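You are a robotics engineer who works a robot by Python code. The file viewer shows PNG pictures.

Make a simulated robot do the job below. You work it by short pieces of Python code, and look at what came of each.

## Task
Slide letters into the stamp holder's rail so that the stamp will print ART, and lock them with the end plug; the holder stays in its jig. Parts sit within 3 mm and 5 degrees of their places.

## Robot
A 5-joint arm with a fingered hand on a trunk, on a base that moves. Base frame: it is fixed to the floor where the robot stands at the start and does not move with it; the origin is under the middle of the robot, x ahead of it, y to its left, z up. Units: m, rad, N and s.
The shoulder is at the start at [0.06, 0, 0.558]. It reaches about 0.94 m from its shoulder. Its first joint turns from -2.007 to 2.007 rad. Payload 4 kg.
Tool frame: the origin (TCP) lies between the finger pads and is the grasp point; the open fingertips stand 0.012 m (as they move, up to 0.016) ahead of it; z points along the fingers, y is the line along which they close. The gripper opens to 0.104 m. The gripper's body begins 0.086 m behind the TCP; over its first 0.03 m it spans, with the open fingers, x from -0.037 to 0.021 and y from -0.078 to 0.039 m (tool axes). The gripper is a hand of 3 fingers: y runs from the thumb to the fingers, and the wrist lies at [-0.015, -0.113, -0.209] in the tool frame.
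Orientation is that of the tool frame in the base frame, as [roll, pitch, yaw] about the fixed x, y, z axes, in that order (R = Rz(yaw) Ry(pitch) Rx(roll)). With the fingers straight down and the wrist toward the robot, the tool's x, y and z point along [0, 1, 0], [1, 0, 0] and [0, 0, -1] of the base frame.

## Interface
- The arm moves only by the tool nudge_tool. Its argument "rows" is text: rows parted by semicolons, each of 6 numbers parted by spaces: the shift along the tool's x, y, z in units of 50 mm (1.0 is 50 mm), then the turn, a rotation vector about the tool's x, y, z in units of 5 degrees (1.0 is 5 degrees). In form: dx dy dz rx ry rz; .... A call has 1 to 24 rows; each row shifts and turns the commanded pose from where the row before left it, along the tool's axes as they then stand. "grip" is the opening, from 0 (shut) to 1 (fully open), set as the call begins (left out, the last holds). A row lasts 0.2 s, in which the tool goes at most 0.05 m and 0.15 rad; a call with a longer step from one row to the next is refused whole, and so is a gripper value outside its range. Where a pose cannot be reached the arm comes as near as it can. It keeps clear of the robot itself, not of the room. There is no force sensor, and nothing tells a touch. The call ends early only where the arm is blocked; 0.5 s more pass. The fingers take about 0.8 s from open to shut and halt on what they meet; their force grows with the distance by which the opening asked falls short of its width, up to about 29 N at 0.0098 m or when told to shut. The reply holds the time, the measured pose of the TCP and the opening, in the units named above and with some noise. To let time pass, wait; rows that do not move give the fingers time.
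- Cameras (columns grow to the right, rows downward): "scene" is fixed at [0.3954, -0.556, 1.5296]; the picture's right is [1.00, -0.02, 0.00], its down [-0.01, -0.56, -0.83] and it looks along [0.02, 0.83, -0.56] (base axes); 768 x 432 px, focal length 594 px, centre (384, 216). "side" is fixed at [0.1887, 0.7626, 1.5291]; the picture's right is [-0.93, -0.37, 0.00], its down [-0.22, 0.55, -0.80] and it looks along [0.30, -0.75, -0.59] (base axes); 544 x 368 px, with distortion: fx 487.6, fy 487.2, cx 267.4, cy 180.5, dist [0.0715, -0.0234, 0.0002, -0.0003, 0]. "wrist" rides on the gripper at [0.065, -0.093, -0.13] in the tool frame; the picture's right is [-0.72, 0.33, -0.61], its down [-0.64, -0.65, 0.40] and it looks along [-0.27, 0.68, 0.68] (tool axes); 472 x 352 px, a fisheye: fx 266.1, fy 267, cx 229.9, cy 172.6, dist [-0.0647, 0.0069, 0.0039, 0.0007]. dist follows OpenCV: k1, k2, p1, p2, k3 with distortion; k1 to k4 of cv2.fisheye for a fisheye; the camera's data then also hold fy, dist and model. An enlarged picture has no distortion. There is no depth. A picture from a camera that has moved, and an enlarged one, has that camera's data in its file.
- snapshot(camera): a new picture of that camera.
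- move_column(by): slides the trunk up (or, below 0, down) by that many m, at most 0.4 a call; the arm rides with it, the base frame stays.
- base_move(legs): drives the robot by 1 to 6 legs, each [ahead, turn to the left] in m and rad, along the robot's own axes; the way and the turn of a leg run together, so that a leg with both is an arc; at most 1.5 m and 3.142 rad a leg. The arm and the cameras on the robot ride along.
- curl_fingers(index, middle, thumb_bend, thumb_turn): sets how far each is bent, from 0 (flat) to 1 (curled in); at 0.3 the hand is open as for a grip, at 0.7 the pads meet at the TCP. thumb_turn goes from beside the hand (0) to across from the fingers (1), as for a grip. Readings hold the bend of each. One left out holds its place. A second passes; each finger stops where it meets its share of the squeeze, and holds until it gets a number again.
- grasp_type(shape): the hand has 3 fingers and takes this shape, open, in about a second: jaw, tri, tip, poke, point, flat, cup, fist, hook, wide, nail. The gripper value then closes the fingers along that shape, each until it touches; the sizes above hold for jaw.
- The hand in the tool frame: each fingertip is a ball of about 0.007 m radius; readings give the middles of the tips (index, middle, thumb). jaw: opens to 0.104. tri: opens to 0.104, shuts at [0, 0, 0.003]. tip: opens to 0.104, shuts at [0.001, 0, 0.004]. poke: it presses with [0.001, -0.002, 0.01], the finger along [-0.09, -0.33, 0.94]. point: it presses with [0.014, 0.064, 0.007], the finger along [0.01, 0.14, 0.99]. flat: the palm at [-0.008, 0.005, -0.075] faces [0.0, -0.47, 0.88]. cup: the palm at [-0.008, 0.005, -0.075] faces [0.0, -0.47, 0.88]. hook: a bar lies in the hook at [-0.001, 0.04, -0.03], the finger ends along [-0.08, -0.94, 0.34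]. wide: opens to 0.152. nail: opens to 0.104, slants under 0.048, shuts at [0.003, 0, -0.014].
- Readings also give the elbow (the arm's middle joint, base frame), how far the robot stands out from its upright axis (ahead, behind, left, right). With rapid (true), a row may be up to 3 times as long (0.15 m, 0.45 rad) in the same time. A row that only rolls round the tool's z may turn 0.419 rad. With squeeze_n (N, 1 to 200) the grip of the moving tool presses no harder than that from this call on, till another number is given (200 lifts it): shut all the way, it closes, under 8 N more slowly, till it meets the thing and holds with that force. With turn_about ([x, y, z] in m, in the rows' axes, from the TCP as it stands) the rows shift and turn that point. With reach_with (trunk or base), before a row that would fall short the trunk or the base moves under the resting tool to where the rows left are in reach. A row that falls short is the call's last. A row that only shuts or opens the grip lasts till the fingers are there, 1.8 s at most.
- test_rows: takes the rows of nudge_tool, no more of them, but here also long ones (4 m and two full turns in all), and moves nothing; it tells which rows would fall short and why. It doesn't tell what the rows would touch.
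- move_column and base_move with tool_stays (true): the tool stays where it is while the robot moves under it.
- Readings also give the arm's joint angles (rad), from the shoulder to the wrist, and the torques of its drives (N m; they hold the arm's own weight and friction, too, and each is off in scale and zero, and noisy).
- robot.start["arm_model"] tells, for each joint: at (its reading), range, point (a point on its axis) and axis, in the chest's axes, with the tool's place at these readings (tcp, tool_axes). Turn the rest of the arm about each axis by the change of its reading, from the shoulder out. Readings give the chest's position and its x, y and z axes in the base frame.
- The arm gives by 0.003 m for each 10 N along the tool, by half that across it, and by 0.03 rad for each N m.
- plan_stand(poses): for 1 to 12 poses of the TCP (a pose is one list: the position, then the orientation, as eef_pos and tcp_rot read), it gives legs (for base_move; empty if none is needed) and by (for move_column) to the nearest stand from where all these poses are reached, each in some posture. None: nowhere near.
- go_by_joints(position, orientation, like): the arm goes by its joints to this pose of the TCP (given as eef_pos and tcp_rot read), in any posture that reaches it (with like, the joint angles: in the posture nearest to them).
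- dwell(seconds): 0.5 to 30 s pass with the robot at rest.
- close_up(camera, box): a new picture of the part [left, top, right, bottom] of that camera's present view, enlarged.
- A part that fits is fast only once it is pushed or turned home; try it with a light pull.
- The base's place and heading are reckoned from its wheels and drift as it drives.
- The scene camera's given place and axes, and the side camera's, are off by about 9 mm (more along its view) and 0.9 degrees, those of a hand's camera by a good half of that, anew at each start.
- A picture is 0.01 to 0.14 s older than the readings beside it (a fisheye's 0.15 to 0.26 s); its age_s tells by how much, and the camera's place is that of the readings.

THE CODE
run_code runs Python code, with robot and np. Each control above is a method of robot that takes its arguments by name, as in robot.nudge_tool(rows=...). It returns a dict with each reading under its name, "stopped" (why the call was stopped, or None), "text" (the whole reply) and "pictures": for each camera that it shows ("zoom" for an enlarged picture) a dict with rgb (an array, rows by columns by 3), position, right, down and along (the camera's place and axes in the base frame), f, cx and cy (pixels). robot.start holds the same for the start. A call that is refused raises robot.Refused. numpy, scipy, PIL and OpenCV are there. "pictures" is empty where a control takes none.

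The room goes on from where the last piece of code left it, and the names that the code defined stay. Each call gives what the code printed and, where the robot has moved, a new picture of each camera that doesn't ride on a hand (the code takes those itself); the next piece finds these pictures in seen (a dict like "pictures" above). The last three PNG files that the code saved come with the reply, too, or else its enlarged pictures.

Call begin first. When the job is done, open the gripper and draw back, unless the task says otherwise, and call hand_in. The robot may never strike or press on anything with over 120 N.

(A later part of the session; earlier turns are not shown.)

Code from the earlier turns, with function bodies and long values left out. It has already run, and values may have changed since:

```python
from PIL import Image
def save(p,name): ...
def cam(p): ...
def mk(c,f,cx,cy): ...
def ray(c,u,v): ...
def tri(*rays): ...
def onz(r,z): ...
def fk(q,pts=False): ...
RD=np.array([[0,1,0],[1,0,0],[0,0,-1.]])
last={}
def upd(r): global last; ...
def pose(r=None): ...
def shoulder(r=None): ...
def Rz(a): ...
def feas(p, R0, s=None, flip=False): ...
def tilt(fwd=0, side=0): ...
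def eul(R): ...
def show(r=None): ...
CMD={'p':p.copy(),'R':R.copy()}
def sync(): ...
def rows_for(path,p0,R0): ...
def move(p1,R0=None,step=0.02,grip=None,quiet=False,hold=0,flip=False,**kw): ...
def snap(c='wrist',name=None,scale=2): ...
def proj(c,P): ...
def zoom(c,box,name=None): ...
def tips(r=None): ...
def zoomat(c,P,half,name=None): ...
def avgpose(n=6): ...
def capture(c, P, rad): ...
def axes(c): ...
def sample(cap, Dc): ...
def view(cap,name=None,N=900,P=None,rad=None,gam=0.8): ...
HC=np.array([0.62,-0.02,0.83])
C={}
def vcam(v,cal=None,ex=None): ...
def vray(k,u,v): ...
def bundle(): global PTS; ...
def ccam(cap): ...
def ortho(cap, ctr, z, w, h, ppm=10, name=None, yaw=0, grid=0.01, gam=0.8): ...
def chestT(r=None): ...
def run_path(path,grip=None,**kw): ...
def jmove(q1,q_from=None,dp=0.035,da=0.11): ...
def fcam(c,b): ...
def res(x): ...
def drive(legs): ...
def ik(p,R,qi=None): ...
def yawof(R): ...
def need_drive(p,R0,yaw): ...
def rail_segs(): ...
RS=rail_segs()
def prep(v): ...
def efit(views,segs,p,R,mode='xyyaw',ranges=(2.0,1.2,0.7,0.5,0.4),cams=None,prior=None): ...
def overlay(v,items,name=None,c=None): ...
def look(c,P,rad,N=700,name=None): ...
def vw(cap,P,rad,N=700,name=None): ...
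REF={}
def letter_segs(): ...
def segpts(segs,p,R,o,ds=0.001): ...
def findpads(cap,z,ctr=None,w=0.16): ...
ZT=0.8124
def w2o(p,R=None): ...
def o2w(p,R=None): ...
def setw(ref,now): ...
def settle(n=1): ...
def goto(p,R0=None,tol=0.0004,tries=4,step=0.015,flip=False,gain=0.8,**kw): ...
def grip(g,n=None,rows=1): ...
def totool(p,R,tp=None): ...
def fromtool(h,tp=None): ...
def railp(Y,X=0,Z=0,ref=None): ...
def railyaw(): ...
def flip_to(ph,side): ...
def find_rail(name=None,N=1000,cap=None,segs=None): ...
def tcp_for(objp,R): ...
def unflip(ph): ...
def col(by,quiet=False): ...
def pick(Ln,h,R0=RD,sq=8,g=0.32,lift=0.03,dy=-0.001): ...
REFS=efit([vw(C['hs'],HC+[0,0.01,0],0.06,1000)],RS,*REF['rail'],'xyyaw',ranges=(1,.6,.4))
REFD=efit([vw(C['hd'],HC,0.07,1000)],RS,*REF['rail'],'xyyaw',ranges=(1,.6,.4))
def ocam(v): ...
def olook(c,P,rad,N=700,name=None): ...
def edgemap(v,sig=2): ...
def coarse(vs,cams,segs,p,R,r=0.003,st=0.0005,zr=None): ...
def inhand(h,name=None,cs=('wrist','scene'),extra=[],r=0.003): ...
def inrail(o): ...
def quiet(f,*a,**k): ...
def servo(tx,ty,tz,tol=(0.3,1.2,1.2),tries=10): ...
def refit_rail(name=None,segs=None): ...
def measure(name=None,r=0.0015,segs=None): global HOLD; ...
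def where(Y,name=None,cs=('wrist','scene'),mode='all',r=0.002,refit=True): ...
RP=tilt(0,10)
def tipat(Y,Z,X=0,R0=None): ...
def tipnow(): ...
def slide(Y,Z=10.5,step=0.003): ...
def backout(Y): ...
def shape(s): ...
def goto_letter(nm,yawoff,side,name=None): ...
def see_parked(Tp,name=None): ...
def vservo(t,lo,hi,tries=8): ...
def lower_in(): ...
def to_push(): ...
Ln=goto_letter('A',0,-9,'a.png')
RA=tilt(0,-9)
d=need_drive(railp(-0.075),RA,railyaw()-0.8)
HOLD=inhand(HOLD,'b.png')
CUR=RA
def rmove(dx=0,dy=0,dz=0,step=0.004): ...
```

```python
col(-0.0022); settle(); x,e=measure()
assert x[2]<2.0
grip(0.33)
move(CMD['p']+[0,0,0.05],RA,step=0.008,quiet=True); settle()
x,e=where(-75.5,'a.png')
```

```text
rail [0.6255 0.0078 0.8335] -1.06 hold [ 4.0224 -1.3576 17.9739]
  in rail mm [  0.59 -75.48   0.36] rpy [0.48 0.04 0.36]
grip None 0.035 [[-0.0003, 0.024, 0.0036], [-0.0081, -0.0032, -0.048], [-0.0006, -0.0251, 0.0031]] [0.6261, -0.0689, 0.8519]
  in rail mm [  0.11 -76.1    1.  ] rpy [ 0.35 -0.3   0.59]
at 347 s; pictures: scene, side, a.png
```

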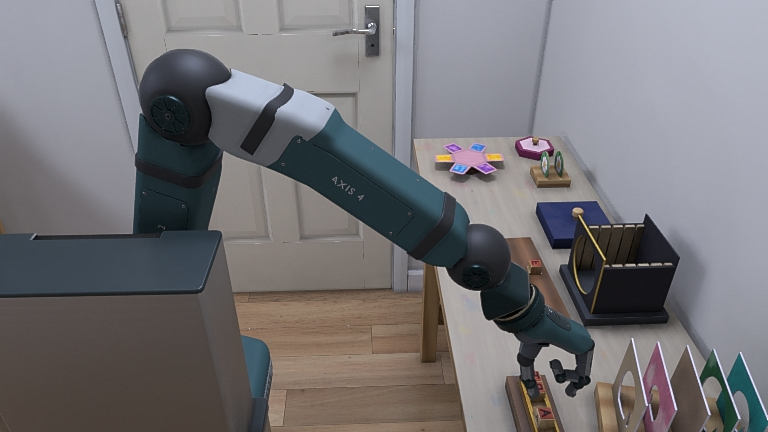

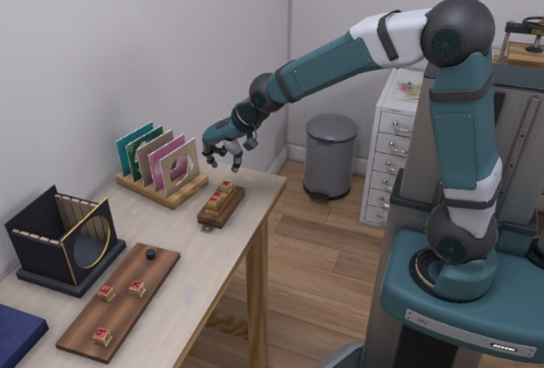

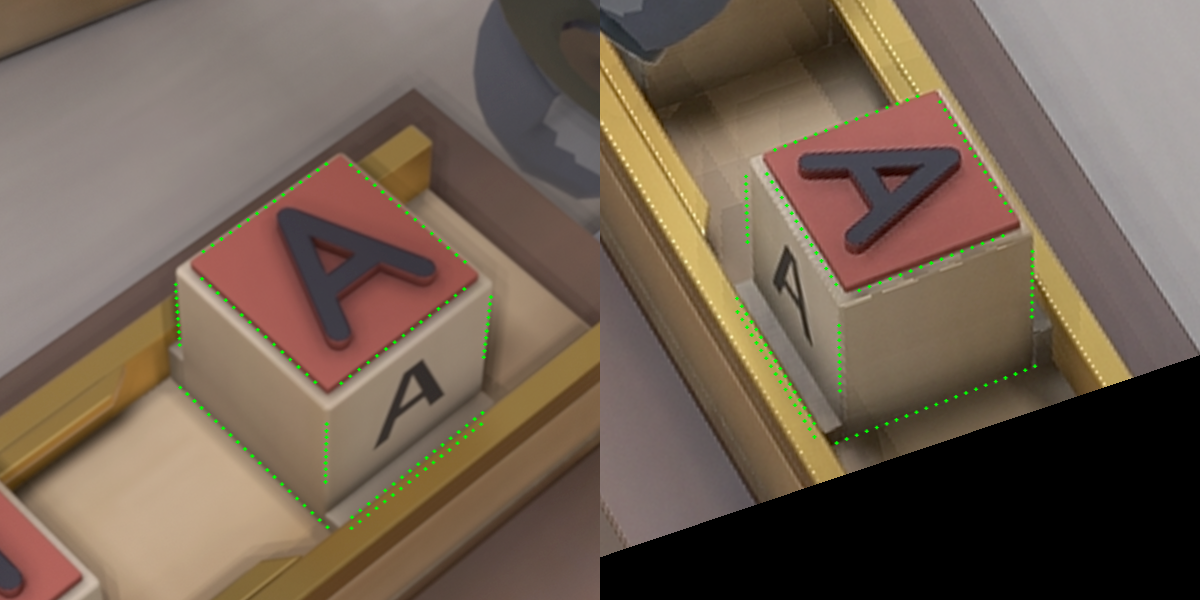

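```python
move(w2o([0.56,0.02,0.98]),RD,step=0.02,quiet=True)
d=need_drive(railp(-0.070),RD,railyaw()); print(d); drive([[d,0]])
move(railp(-0.075,-0.01,0.10),RD,step=0.02,quiet=True); settle(); v,rn=find_rail('c.png')
to_push()
slide(-80,11); olook('wrist',railp(-0.06,0,0.008),0.035,600,'a.png')
x=tipnow()
if x[1]>-83:
    slide(-68.5,11,step=0.002); olook('wrist',railp(-0.035,0,0.008),0.05,800,'b.png')
```

```text
-0.10951798794672375
t 350.3 stop None p [ 0.5581 -0.107   0.9815] yaw -6.75 z [-0.0017 -0.0008 -1.    ] w 0.035 q [1.651, -0.161, 0.0, 2.129, 0.0, 0.529, 0.0] base [0.121, -0.1287, 1.53] chest [0.1197, -0.1304, 0.9524]
  coarse [30.3341 -0.     -0.001   0.    ]
  fit [0.6247 0.007  0.8335] rpy [ 0.    0.   -0.89] med res 0.04 mm n 391
  frame yaw -2.37 [0.0009 0.0072 0.    ]
  tip in rail [ -0.6 -97.3  33.6] [0.0021, -0.0012, 0.0033] [0.2, -11.51, 0.17, -6.13, 0.02, -0.65, 0.07]
   e [ 0.2828 -0.624   2.1555]
   e [ 0.7828 -0.024  -0.6445]
t 361.7 stop None p [ 0.6243 -0.0929  0.8467] yaw -18.26 z [ 0.0603  0.1655 -0.9844] w 0.0 q [1.625, 0.202, 0.0, 2.166, 0.0, 0.103, 0.286] base [0.121, -0.1285, 1.53] chest [0.1198, -0.1308, 0.9524]
  tip in rail [  0.8 -97.   10.4] [0.0021, -0.0012, 0.0033] [0.22, -11.57, 0.1, -5.98, -0.01, -0.66, 0.04]
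  tip in rail [ -0.9 -82.5  10.8] [0.0021, -0.0012, 0.0033] [0.13, -11.61, 0.14, -5.9, 0.03, -0.66, 0.04]
  tip in rail [ -0.9 -82.5  10.8] [0.0021, -0.0012, 0.0033] [0.13, -11.61, 0.14, -5.9, 0.03, -0.66, 0.04]
  tip in rail [ -0.4 -69.8   9.8] [0.0021, -0.0012, 0.0033] [0.14, -11.55, 0.11, -5.94, -0.01, -0.65, 0.04]
at 366 s; pictures: scene, side, c.png, a.png, b.png
```

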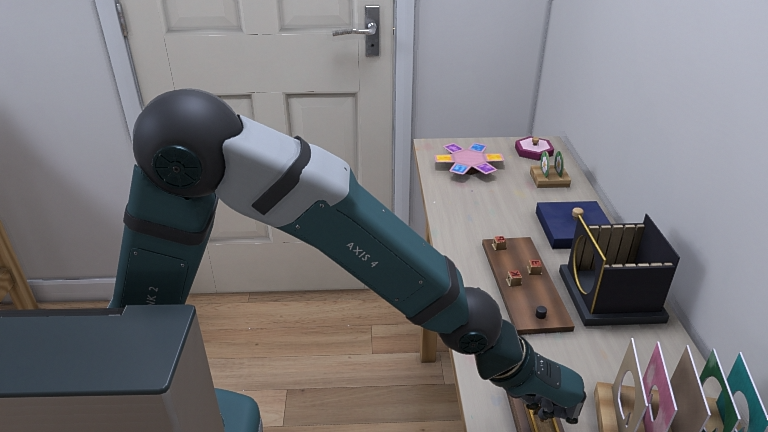

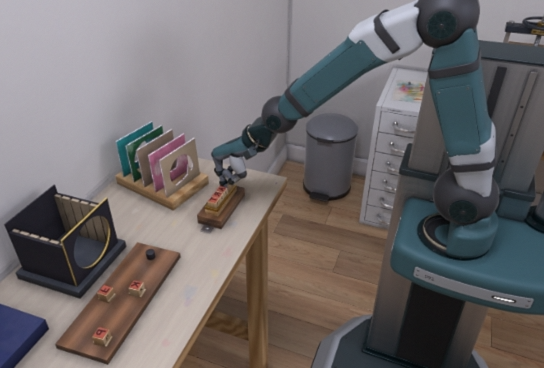

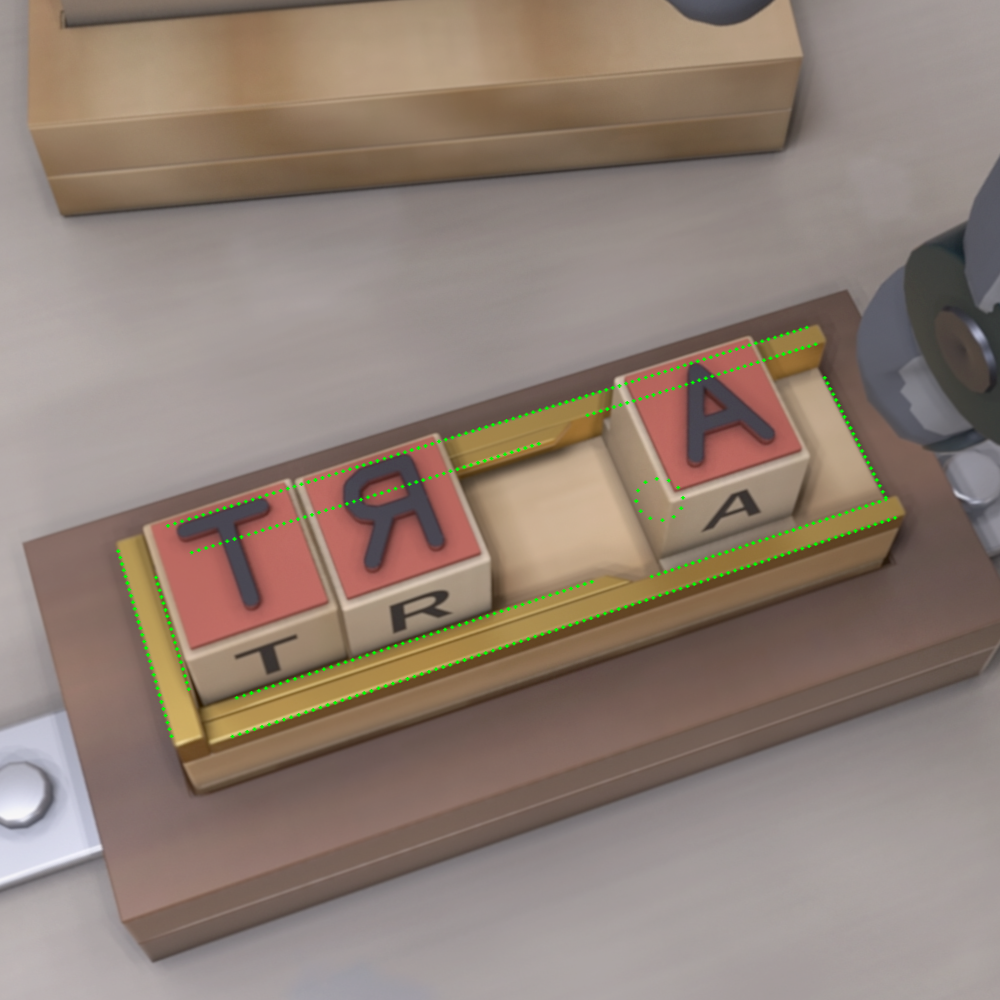

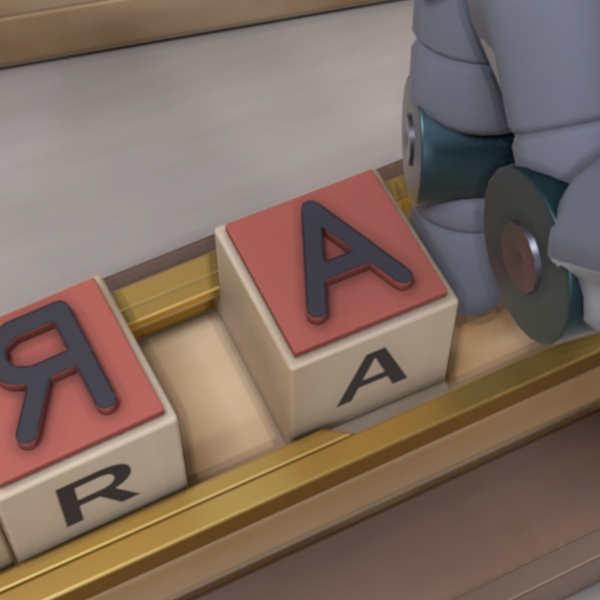

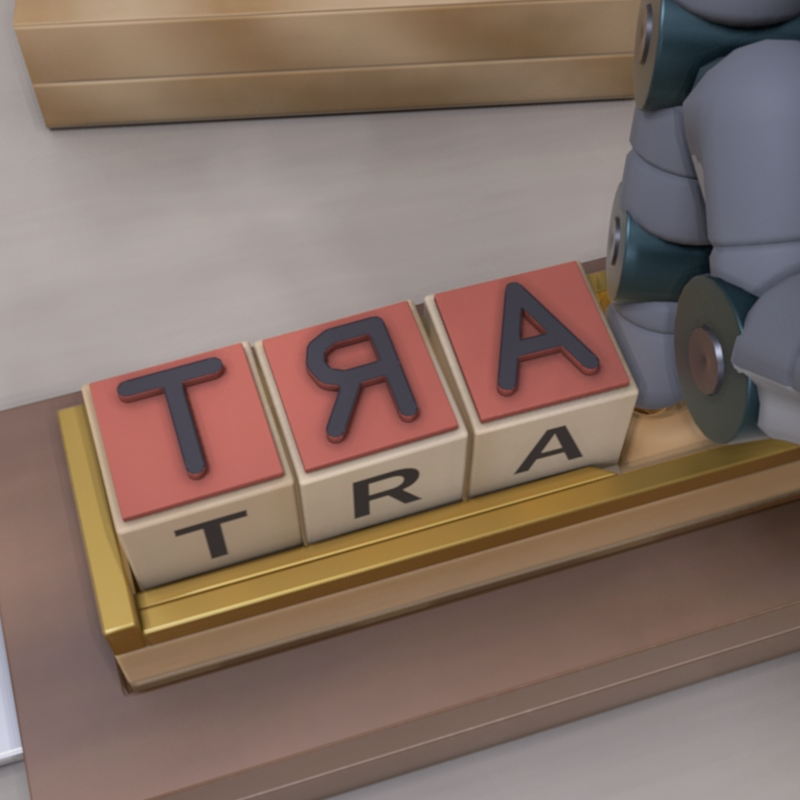

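```python
CUR=RP
for i in range(4):
    rmove(dy=1.3); x=tipnow()
    if x[1]>-66.2: break
olook('wrist',railp(-0.035,0,0.008),0.05,900,'b.png');
```

```text
tip in rail [ -0.8 -69.9   9.6] [0.0021, -0.0012, 0.0033] [-0.01, -11.55, 0.19, -5.85, 0.01, -0.63, 0.02]
  tip in rail [  3.1 -67.8   9.5] [0.0014, 0.0013, 0.0042] [0.02, -11.65, 0.15, -5.87, 0.06, -0.69, 0.06]
  tip in rail [  1.7 -65.4  11. ] [0.0025, 0.0001, 0.0025] [-0.79, -11.86, 0.0, -5.6, 0.03, -0.57, 0.1]
at 369 s; pictures: scene, side, b.png
```

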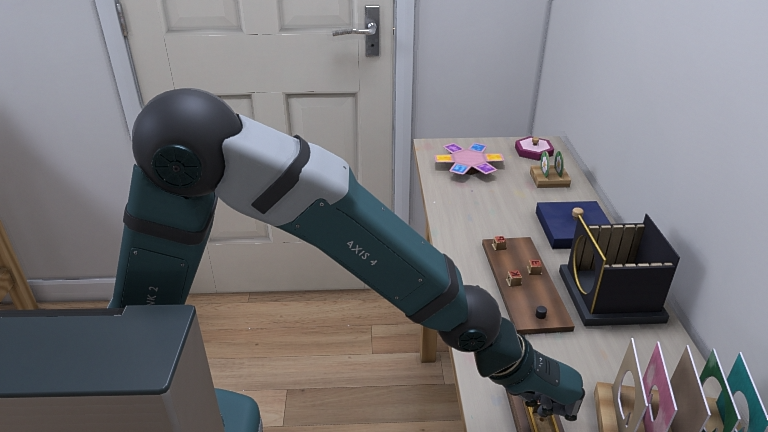

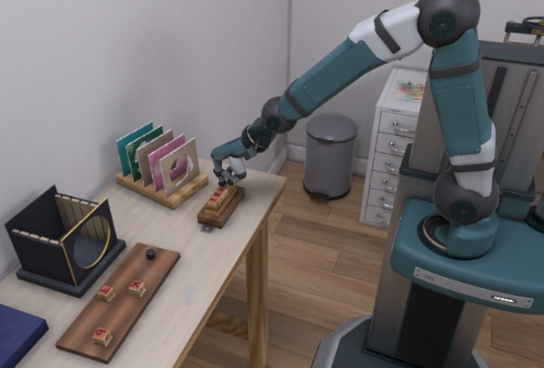

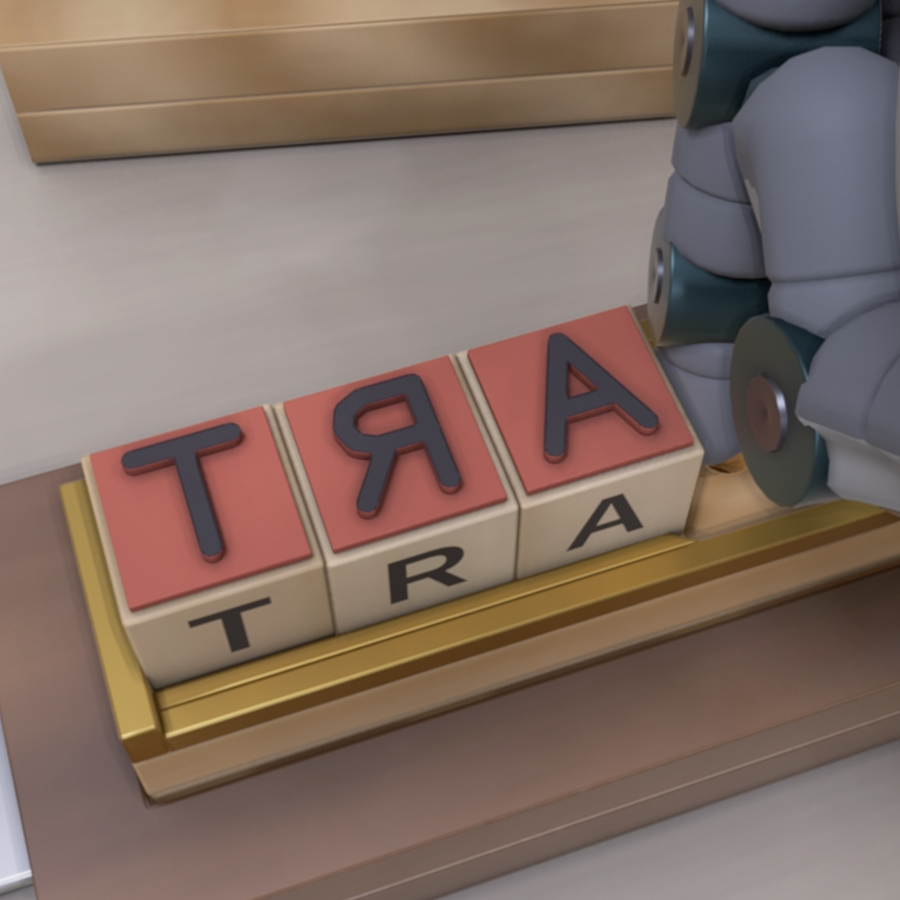

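```python
move(tipat(-76,12),RP,step=0.003,quiet=True); move(tipat(-78,60),RP,step=0.012,quiet=True)
move(w2o([0.56,0.0,0.98]),RD,step=0.025,quiet=True)
shape('tip'); grip(0.27)
move(railp(-0.10,-0.01,0.09),RD,step=0.02,quiet=True); settle(); v,rn=find_rail('a.png')
for Y in(-10,-30,-50): where(Y,None,cs=('wrist','side'),mode='xyyaw',refit=False)
olook('scene',railp(-0.06,0,0.005),0.03,600,'b.png')
PLW=np.array([0.6806,0.1846,ZT])
move(w2o([0.6,0.05,0.96]),RD,step=0.025,quiet=True)
move(w2o(PLW+[-0.03,-0.015,0.09]),RD,step=0.025,quiet=True); settle()
vp=look('wrist',w2o(PLW+[0,0,0.008]),0.025,700,'c.png')
```

```text
grip None 0.028 [[0.001, 0.014, 0.003], [-0.0094, -0.0047, -0.0493], [0.0004, -0.0188, 0.001]] [0.5583, -0.0173, 0.9799]
  coarse [31.4501  0.0021 -0.001  -0.0175]
  fit [0.626  0.0065 0.8335] rpy [ 0.    0.   -1.13] med res 0.03 mm n 397
  frame yaw -2.61 [0.0023 0.0093 0.    ]
  in rail mm [  0.24 -10.12   0.5 ] rpy [0.  0.  0.6]
  in rail mm [ -0.08 -30.22   0.5 ] rpy [ 0.    0.   -0.24]
  in rail mm [ -0.15 -50.42   0.  ] rpy [ 0.   0.  -0.9]
at 382 s; pictures: scene, side, a.png, b.png, c.png
```

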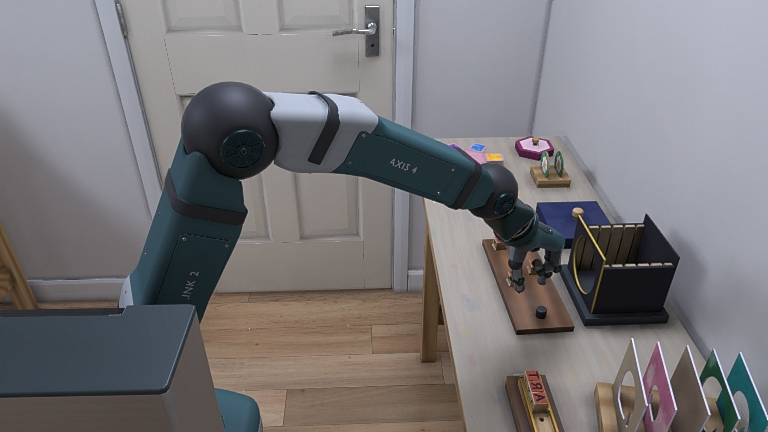

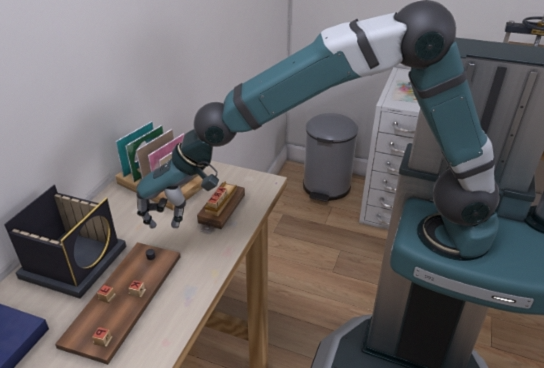

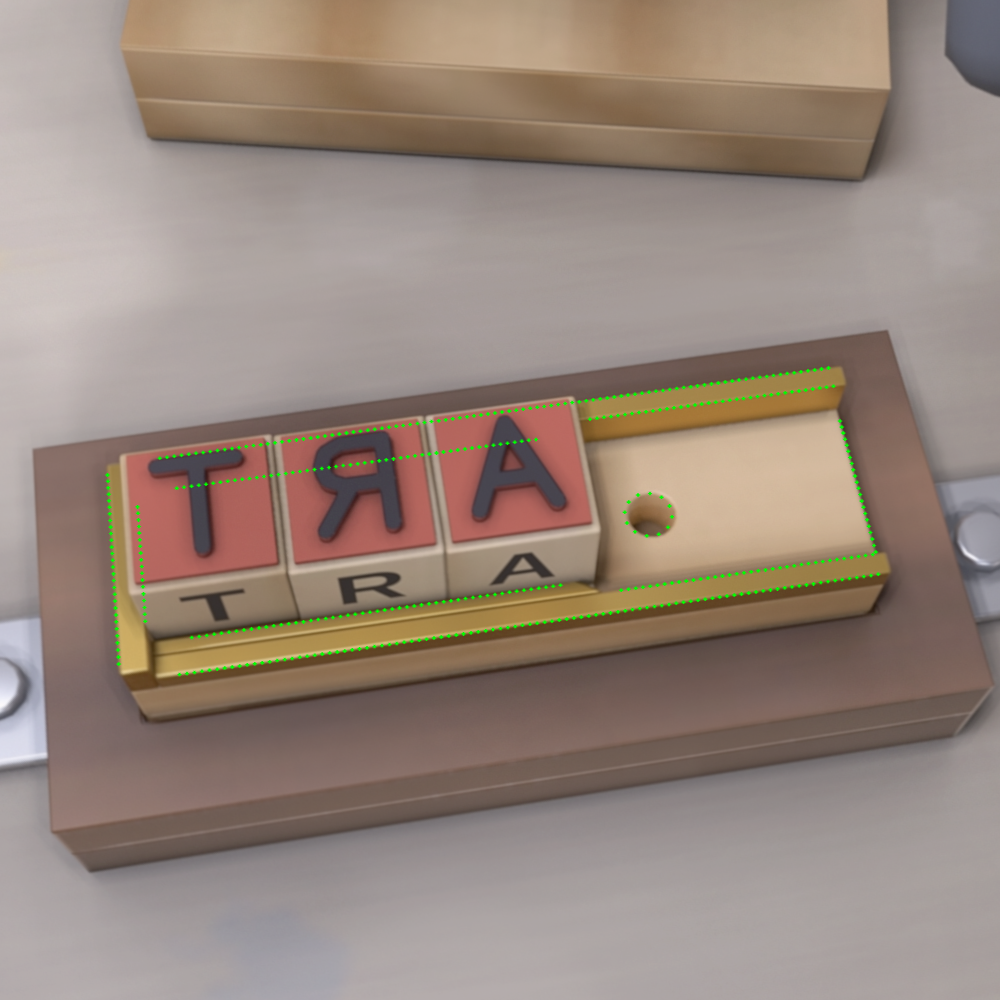

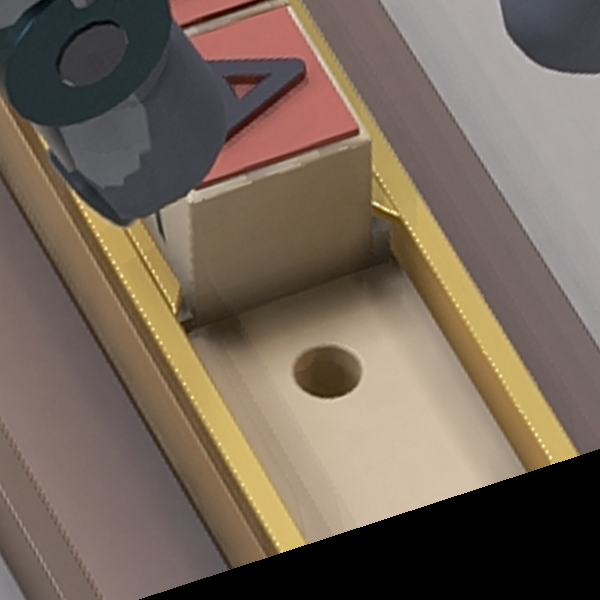

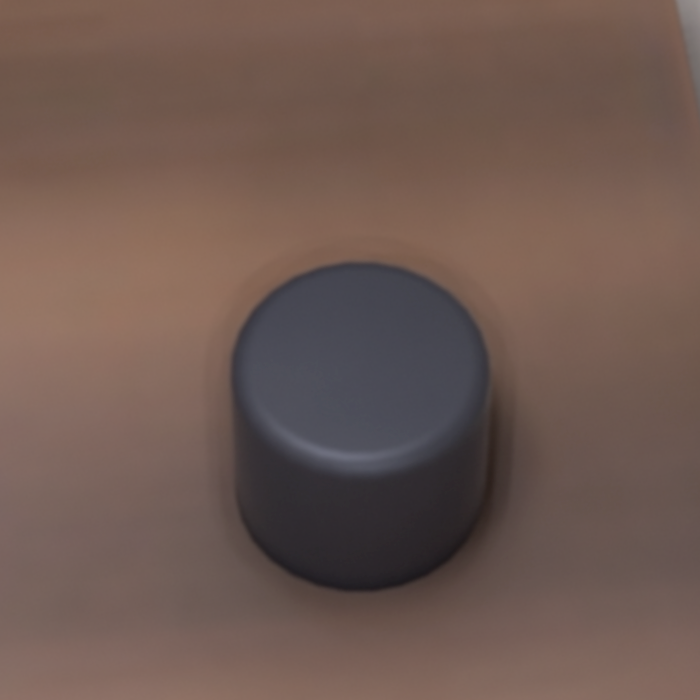

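```python
_segpts=segpts
class Plug:
    def __init__(s,r=0.009,h=0.016,pin=None): s.r,s.h,s.pin=r,h,pin
def segpts(segs,p,R,o,ds=0.001):
    if not isinstance(segs,Plug): return _segpts(segs,p,R,o,ds)
    d=R.T@(o-p); a0=np.arctan2(d[1],d[0]); P=[];Tn=[]; r,h=segs.r,segs.h
    def arc(rr,z,lo,hi,n):
        for a in a0+np.radians(np.linspace(lo,hi,n)): P.append([rr*np.cos(a),rr*np.sin(a),z]);Tn.append([-np.sin(a),np.cos(a),0])
    def sides(rr,z0,z1):
        for a in(a0+np.pi/2,a0-np.pi/2):
            for z in np.arange(z0,z1,0.0008): P.append([rr*np.cos(a),rr*np.sin(a),z]);Tn.append([0,0,1])
    arc(r-0.0003,h-0.0004,100,260,26); arc(r-0.0002,0.0003,-80,80,26); sides(r,0.0015,h-0.0015)
    if segs.pin:
        pr,pl=segs.pin; el=np.arctan2(d[2],np.hypot(d[0],d[1])); z1=-np.sqrt(r*r-pr*pr)*np.tan(el)-0.0005
        if z1>-pl: sides(pr,-pl+0.001,z1)
        if pl>(r-pr)*np.tan(el)+0.001: arc(pr-0.0003,-pl+0.0002,-60,60,9)
    return np.array(P),np.array(Tn,float),np.array(['cyl']*len(P))
PG=Plug()
p0=w2o(PLW); pc=coarse([vp],[vcam(vp)],PG,p0,np.eye(3),r=0.004,zr=0)
Pn=efit([vp],PG,pc,np.eye(3),'xy',ranges=(1,.6,.4))
ims=[overlay(vp,[(PG,*Pn)])]
for k in('ts',):
    v=vw(C[k],PLW+[0,0,0.008],0.025); r_=efit([v],PG,PLW,np.eye(3),'xy',ranges=(1.5,1,.6,.4)); ims.append(overlay(v,[(PG,*r_)]))
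Image.fromarray(np.hstack(ims)).save('a.png')
```

```text
fit [0.6901 0.1636 0.8124] rpy [0. 0. 0.] med res 0.05 mm n 86
  fit [0.6806 0.1845 0.8124] rpy [0. 0. 0.] med res 0.06 mm n 86
at 382 s; pictures: a.png
```

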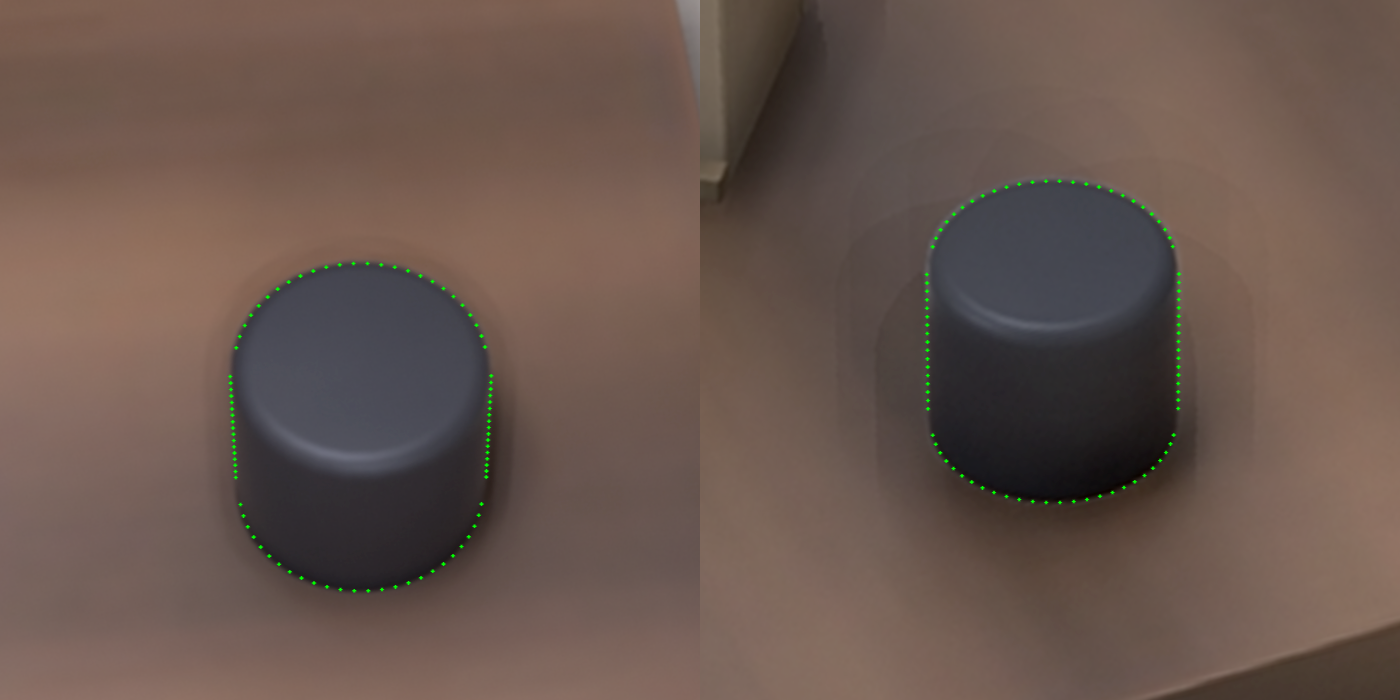

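```python
RG_=tilt(4,0); CUR=RG_
pin=np.array([0.0002,-0.001,0.0035]); Rg=feas(Pn[0],RG_)
move(Pn[0]+[0,0,0.036]-Rg@pin,RG_,grip=0.28,step=0.012,quiet=True); settle()
v=look('wrist',Pn[0]+[0,0,0.008],0.025); Pn=efit([v],PG,coarse([v],[vcam(v)],PG,*Pn,r=0.002,zr=0),np.eye(3),'xy',ranges=(.8,.6,.4))
pg=Pn[0]+[0,0,0.0118]-Rg@pin
goto(pg,RG_,step=0.005,tol=0.0006,tries=7,gain=0.6)
v=look('wrist',Pn[0]+[0,0,0.008],0.03); P2=efit([v],PG,*Pn,'xy',ranges=(1,.6,.4)); overlay(v,[(PG,*P2)],'a.png')
print('plug in tool',totool(P2[0]+[0,0,0.0118],np.eye(3))[0]*1000,last['fingertips'])
olook('side',Pn[0]+[0,0,0.015],0.04,600,'b.png');
```

```text
fit [0.6891 0.1629 0.8124] rpy [0. 0. 0.] med res 0.06 mm n 75
   e [-0.0253  1.4234 -0.6612]
   e [ 0.6747 -0.9766  0.5388]
   e [ 0.6747 -1.0766  0.4388]
   e [-0.7253  1.4234  0.7388]
   e [-0.2253 -0.7766  0.5388]
   e [ 0.3747 -0.2766 -0.7612]
   e [ 0.4747 -0.2766 -0.7612]
t 391.5 stop None p [0.6903 0.1627 0.827 ] yaw 21.04 z [ 0.0664  0.0266 -0.9974] w 0.0263 q [1.166, 0.497, 0.0, 1.789, 0.0, 0.138, 0.002] base [0.121, -0.1285, 1.53] chest [0.1196, -0.1313, 0.9525]
  fit [0.6899 0.1635 0.8124] rpy [0. 0. 0.] med res 0.07 mm n 77
plug in tool [ 0.8429 -0.2867  2.7875] [[0.0002, 0.0217, 0.0041], [-0.0085, -0.0036, -0.0476], [0.0, -0.022, 0.0023]]
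at 392 s; pictures: scene, side, a.png, b.png
```

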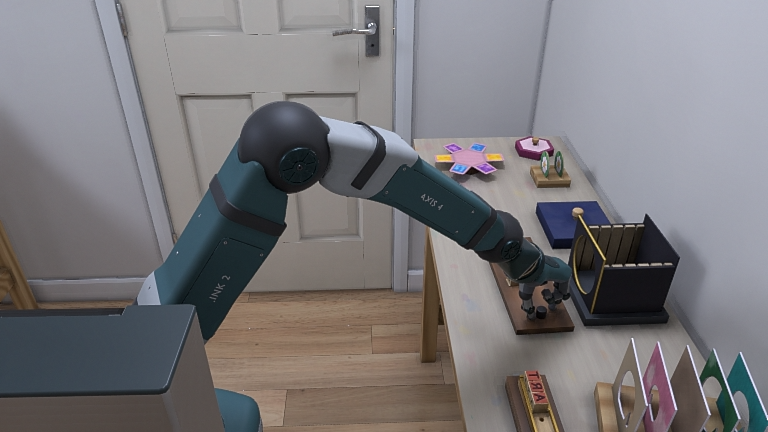

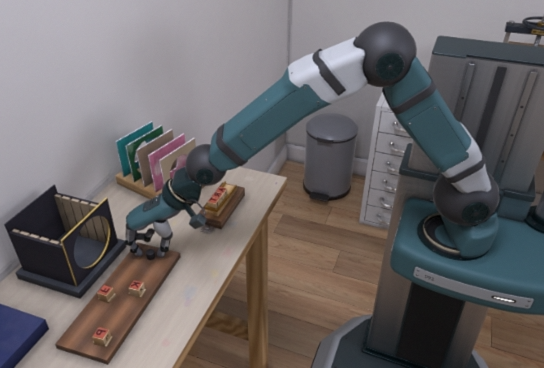

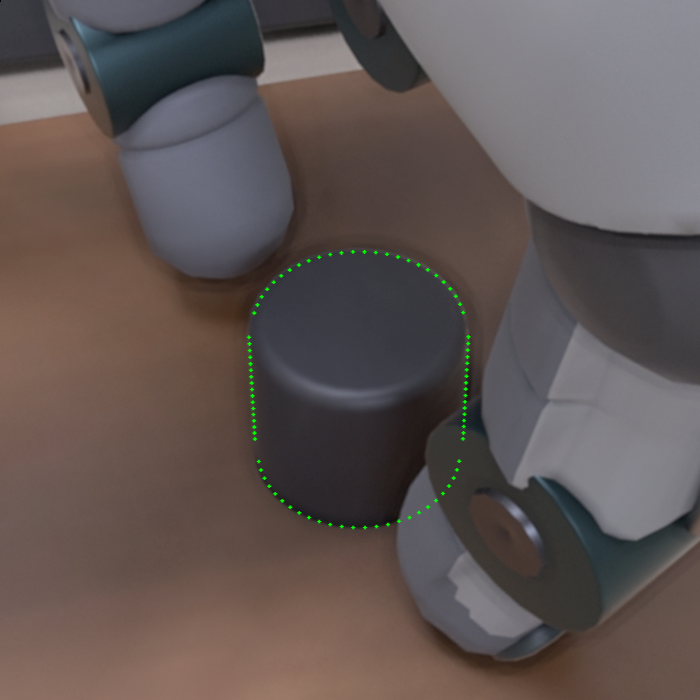

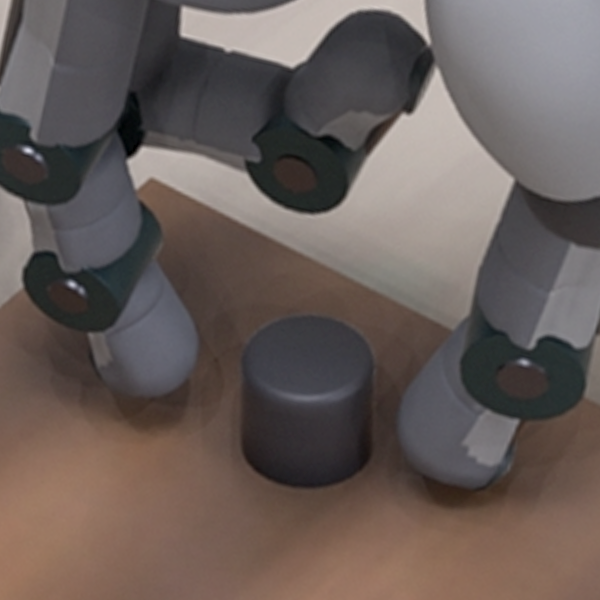

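```python
grip(0,8); settle(2); print(last['fingertips'])
HP=totool(P2[0],np.eye(3))
col(0.006); settle(); print(last['fingertips'],last['joint torques'])
a=olook('side',Pn[0]+[0,0,0.015],0.03,600)['rgb']; b=olook('scene',Pn[0]+[0,0,0.015],0.03,600)['rgb']
Image.fromarray(np.hstack([a,b])).save('a.png')
```

```text
grip None 0.0137 [[0.0014, 0.0123, 0.004], [-0.0085, -0.0039, -0.0536], [0.0008, -0.0161, 0.0025]] [0.6903, 0.1627, 0.827]
[[0.0014, 0.0123, 0.004], [-0.0091, -0.0019, -0.0591], [0.0008, -0.0161, 0.0025]]
[[0.0014, 0.0123, 0.004], [-0.0091, -0.0019, -0.0591], [0.0008, -0.0161, 0.0025]] [0.13, -16.33, 0.18, -6.32, 0.04, -0.69, 0.03]
at 395 s; pictures: scene, side, a.png
```

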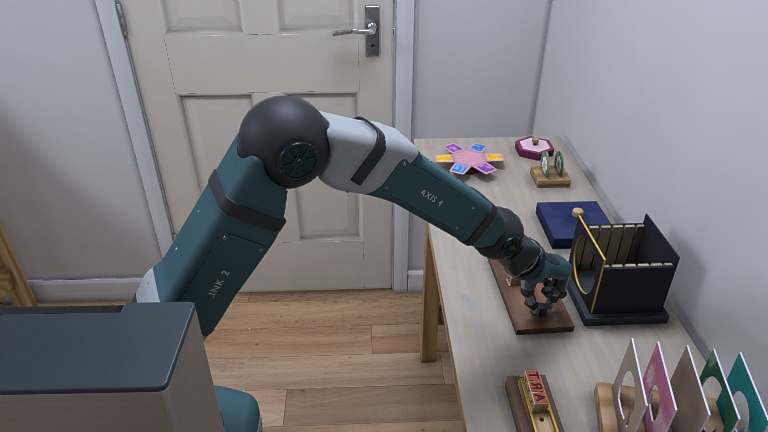

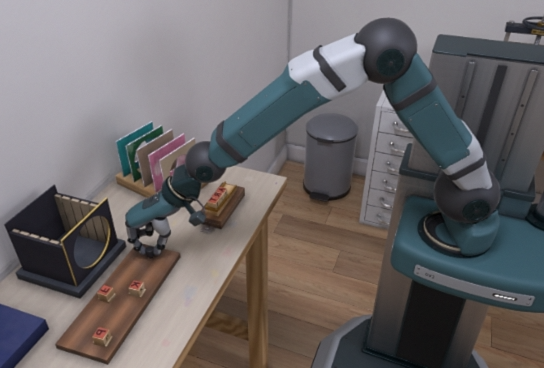

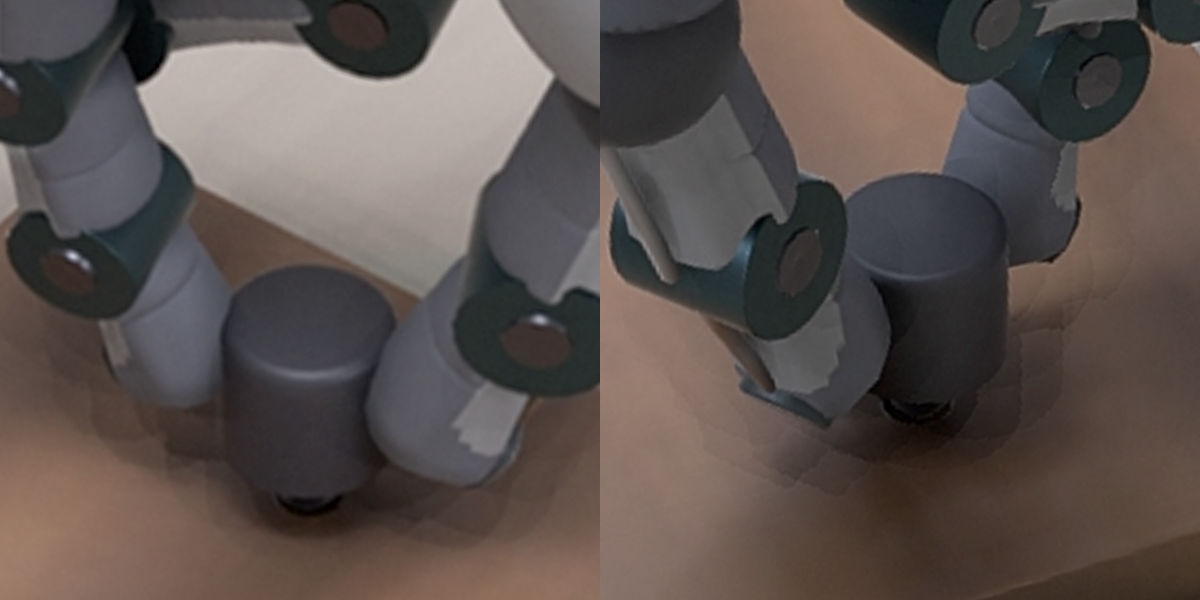

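```python
col(0.012); col(0.02); settle(); print(last['fingertips'])
o=fromtool(HP)
vs=[olook(c,o[0]+[0,0,0.003],0.022,500) for c in('wrist','scene','side')]
Image.fromarray(np.hstack([v['rgb'] for v in vs])).save('a.png')
```

```text
[[0.0014, 0.0123, 0.004], [-0.0091, -0.0019, -0.0591], [0.0008, -0.0161, 0.0025]]
at 398 s; pictures: scene, side, a.png
```

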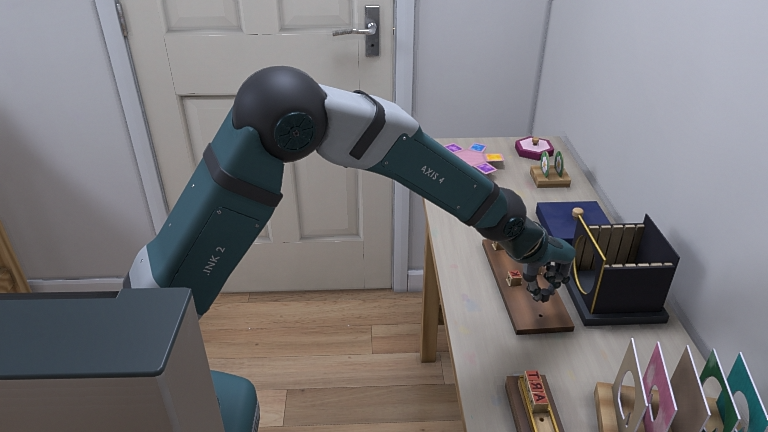

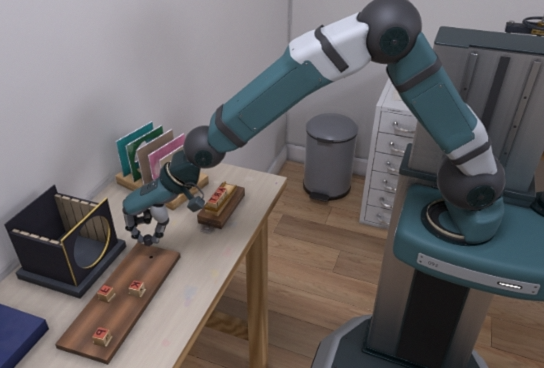

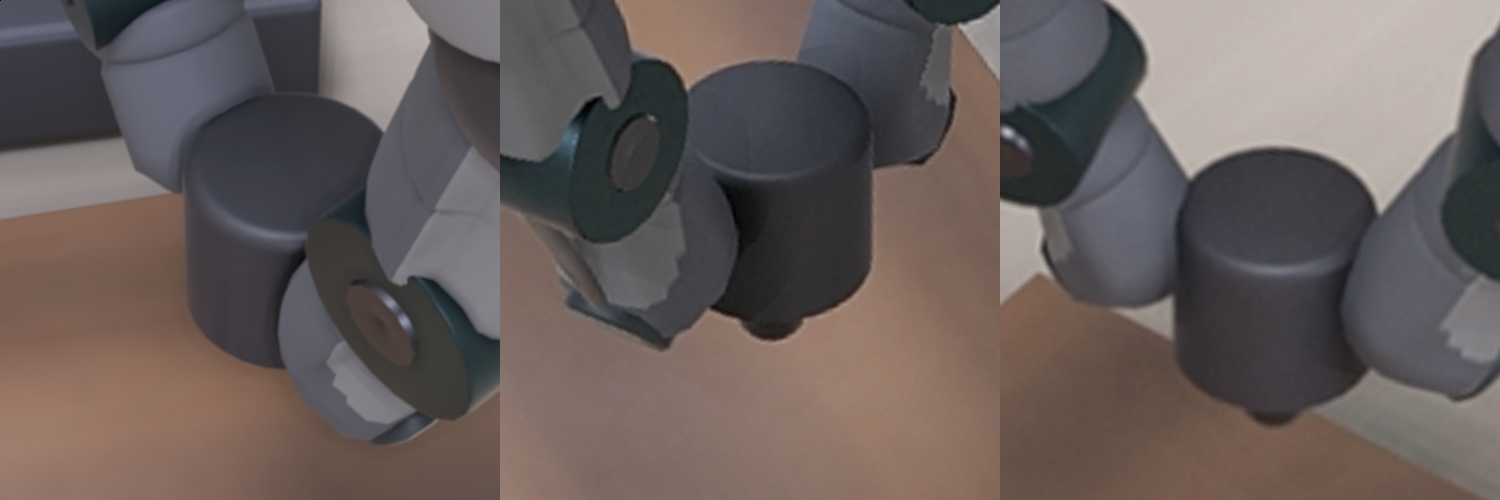

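```python
PG=Plug(pin=(0.0027,0.008))
def plug_fit(name=None,cs=('wrist','scene','side'),r=0.002,tiltprior=0.08):
    global HP
    o=fromtool(HP); vs=[olook(c,o[0]+[0,0,0.006],0.022,500) for c in cs]; cams=[ocam(v) for v in vs]
    p=coarse(vs,cams,PG,*o,r=r)
    o=quiet(efit,vs,PG,p,o[1],'all',ranges=(0.9,0.6,0.4,0.4,0.3),cams=cams,prior=np.r_[[0.002]*3,tiltprior,tiltprior,0.001])
    if name: Image.fromarray(np.hstack([overlay(v,[(PG,*o)],c=c) for v,c in zip(vs,cams)])).save(name)
    HP=totool(*o); return plug_in_rail()
def plug_in_rail():
    o=fromtool(HP); p,R=w2o(*REF['rail']); x=R.T@(o[0]-p)*1000; a=R.T@o[1][:,2]
    print('  knob base',x.round(2),'lean deg',np.degrees(a[:2]).round(1),'pin tip',(x-8*a).round(2),'in tool',(HP[0]*1000).round(1)); return x,a
move(CMD['p']+[-0.03,-0.02,0.06],RG_,step=0.012,quiet=True)
move(railp(-0.073,0,0.09),RG_,step=0.02,quiet=True); col(-0.03); settle()
v,rn=find_rail('b.png')
x,a=plug_fit('a.png',r=0.003)
```

```text
coarse [29.9008  0.0007  0.001  -0.0175]
  fit [0.6261 0.0075 0.8335] rpy [ 0.    0.   -1.36] med res 0.02 mm n 366
  frame yaw -2.84 [0.0023 0.0128 0.    ]
  knob base [  0.76 -75.75  45.23] lean deg [-1.4  0.4] pin tip [  0.95 -75.8   37.24] in tool [-0.6 -0.6 14.4]
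at 404 s; pictures: scene, side, b.png, a.png
```

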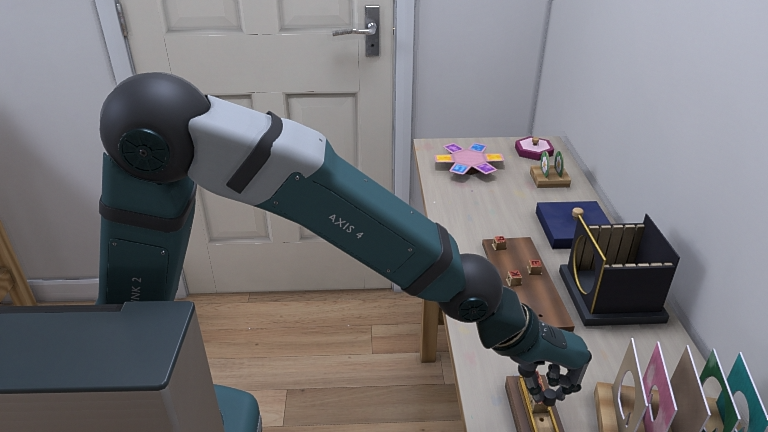

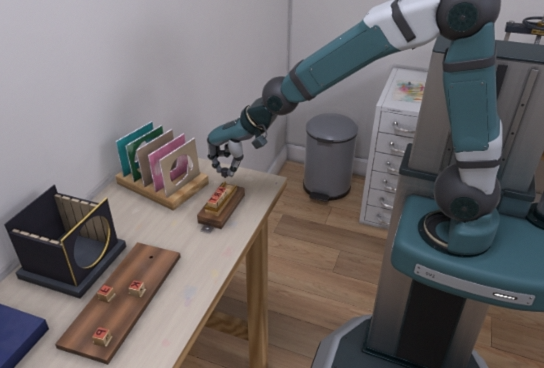

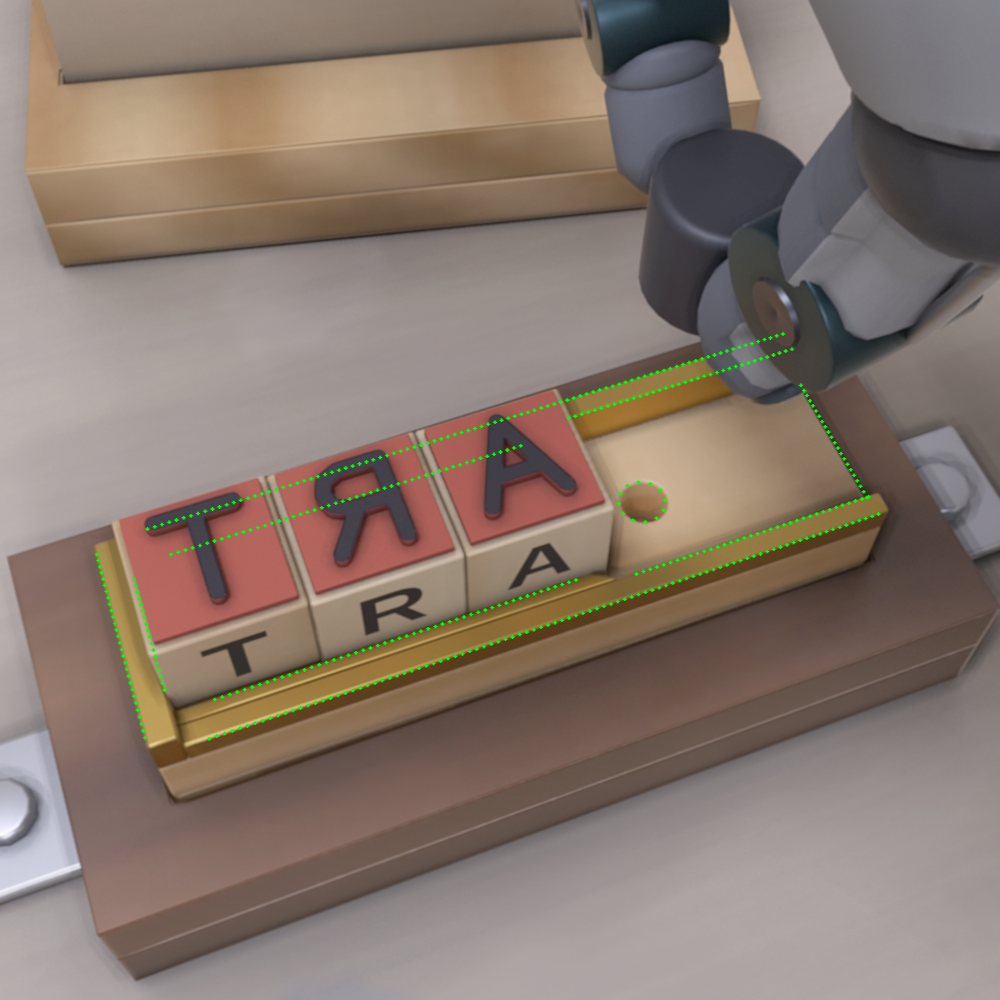

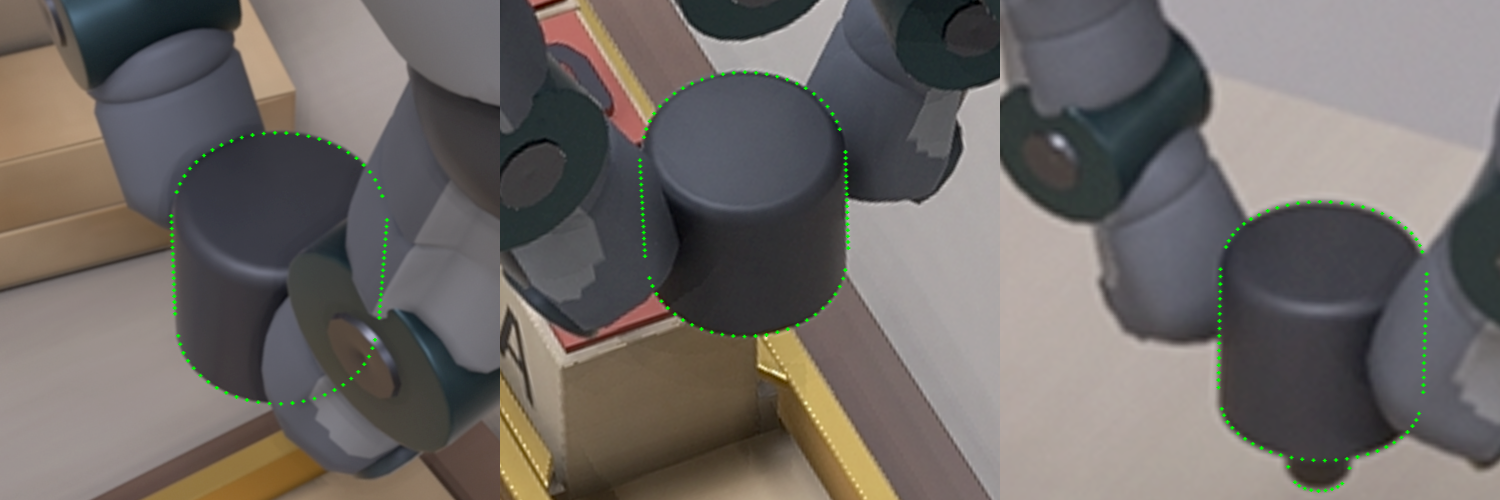

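```python
A_=lambda *x:np.array(x,float)/1000
RS2=[(A_(-15.5,-2,4.2),A_(-15.5,-100,4.2),'top',None),(A_(-12.5,-62,4.2),A_(-12.5,-100,4.2),'top',None),
     (A_(15.5,-64,7.2),A_(15.5,-100,7.2),'top',None),(A_(12.5,-64,7.2),A_(12.5,-100,7.2),'top',None),
     (A_(-15.5,3.8,7.2),A_(15.5,3.8,7.2),'top',None),(A_(-12,-100.3,0),A_(12,-100.3,0),'top',None)]+RS[-12:]*2
vS=look('scene',HC+[0,-0.01,0],0.045,900); vD=look('side',HC,0.07,1000)
print(REFS[0],REFD[0])
S2=efit([vS],RS2,*REFS,'xyyaw',ranges=(.8,.5,.4),prior=np.r_[[0.002]*3,[0.005]*3]); D2=efit([vD],RS2,*REFD,'xyyaw',ranges=(.8,.5,.4),prior=np.r_[[0.002]*3,[0.005]*3])
overlay(vS,[(RS2,*S2)],'a.png'); overlay(vD,[(RS2,*D2)],'b.png')
for r0,r1 in((REFS,S2),(REFD,D2)): print('hole shift mm',(railp(-0.07,ref=r1)-railp(-0.07,ref=r0))*1000)
REFS,REFD=S2,D2
v,rn=refit_rail('c.png',segs=RS2)
x,a=plug_fit()
```

```text
[0.6233 0.0264 0.8335] [0.6237 0.025  0.8335]
  fit [0.6236 0.0263 0.8335] rpy [0.   0.   0.84] med res 0.04 mm n 211
  fit [0.6237 0.0254 0.8335] rpy [0.   0.   1.13] med res 0.05 mm n 266
hole shift mm [-0.1786 -0.1494  0.    ]
hole shift mm [-0.2724  0.3889  0.    ]
  fit [0.626  0.0075 0.8335] rpy [ 0.    0.   -1.34] med res 0.01 mm n 268
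  frame yaw -2.82 [0.0023 0.0126 0.    ]
  knob base [  0.8  -75.64  45.41] lean deg [-1.  -0.4] pin tip [  0.94 -75.59  37.41] in tool [-0.5 -0.5 14.2]
at 404 s; pictures: a.png, b.png, c.png
```

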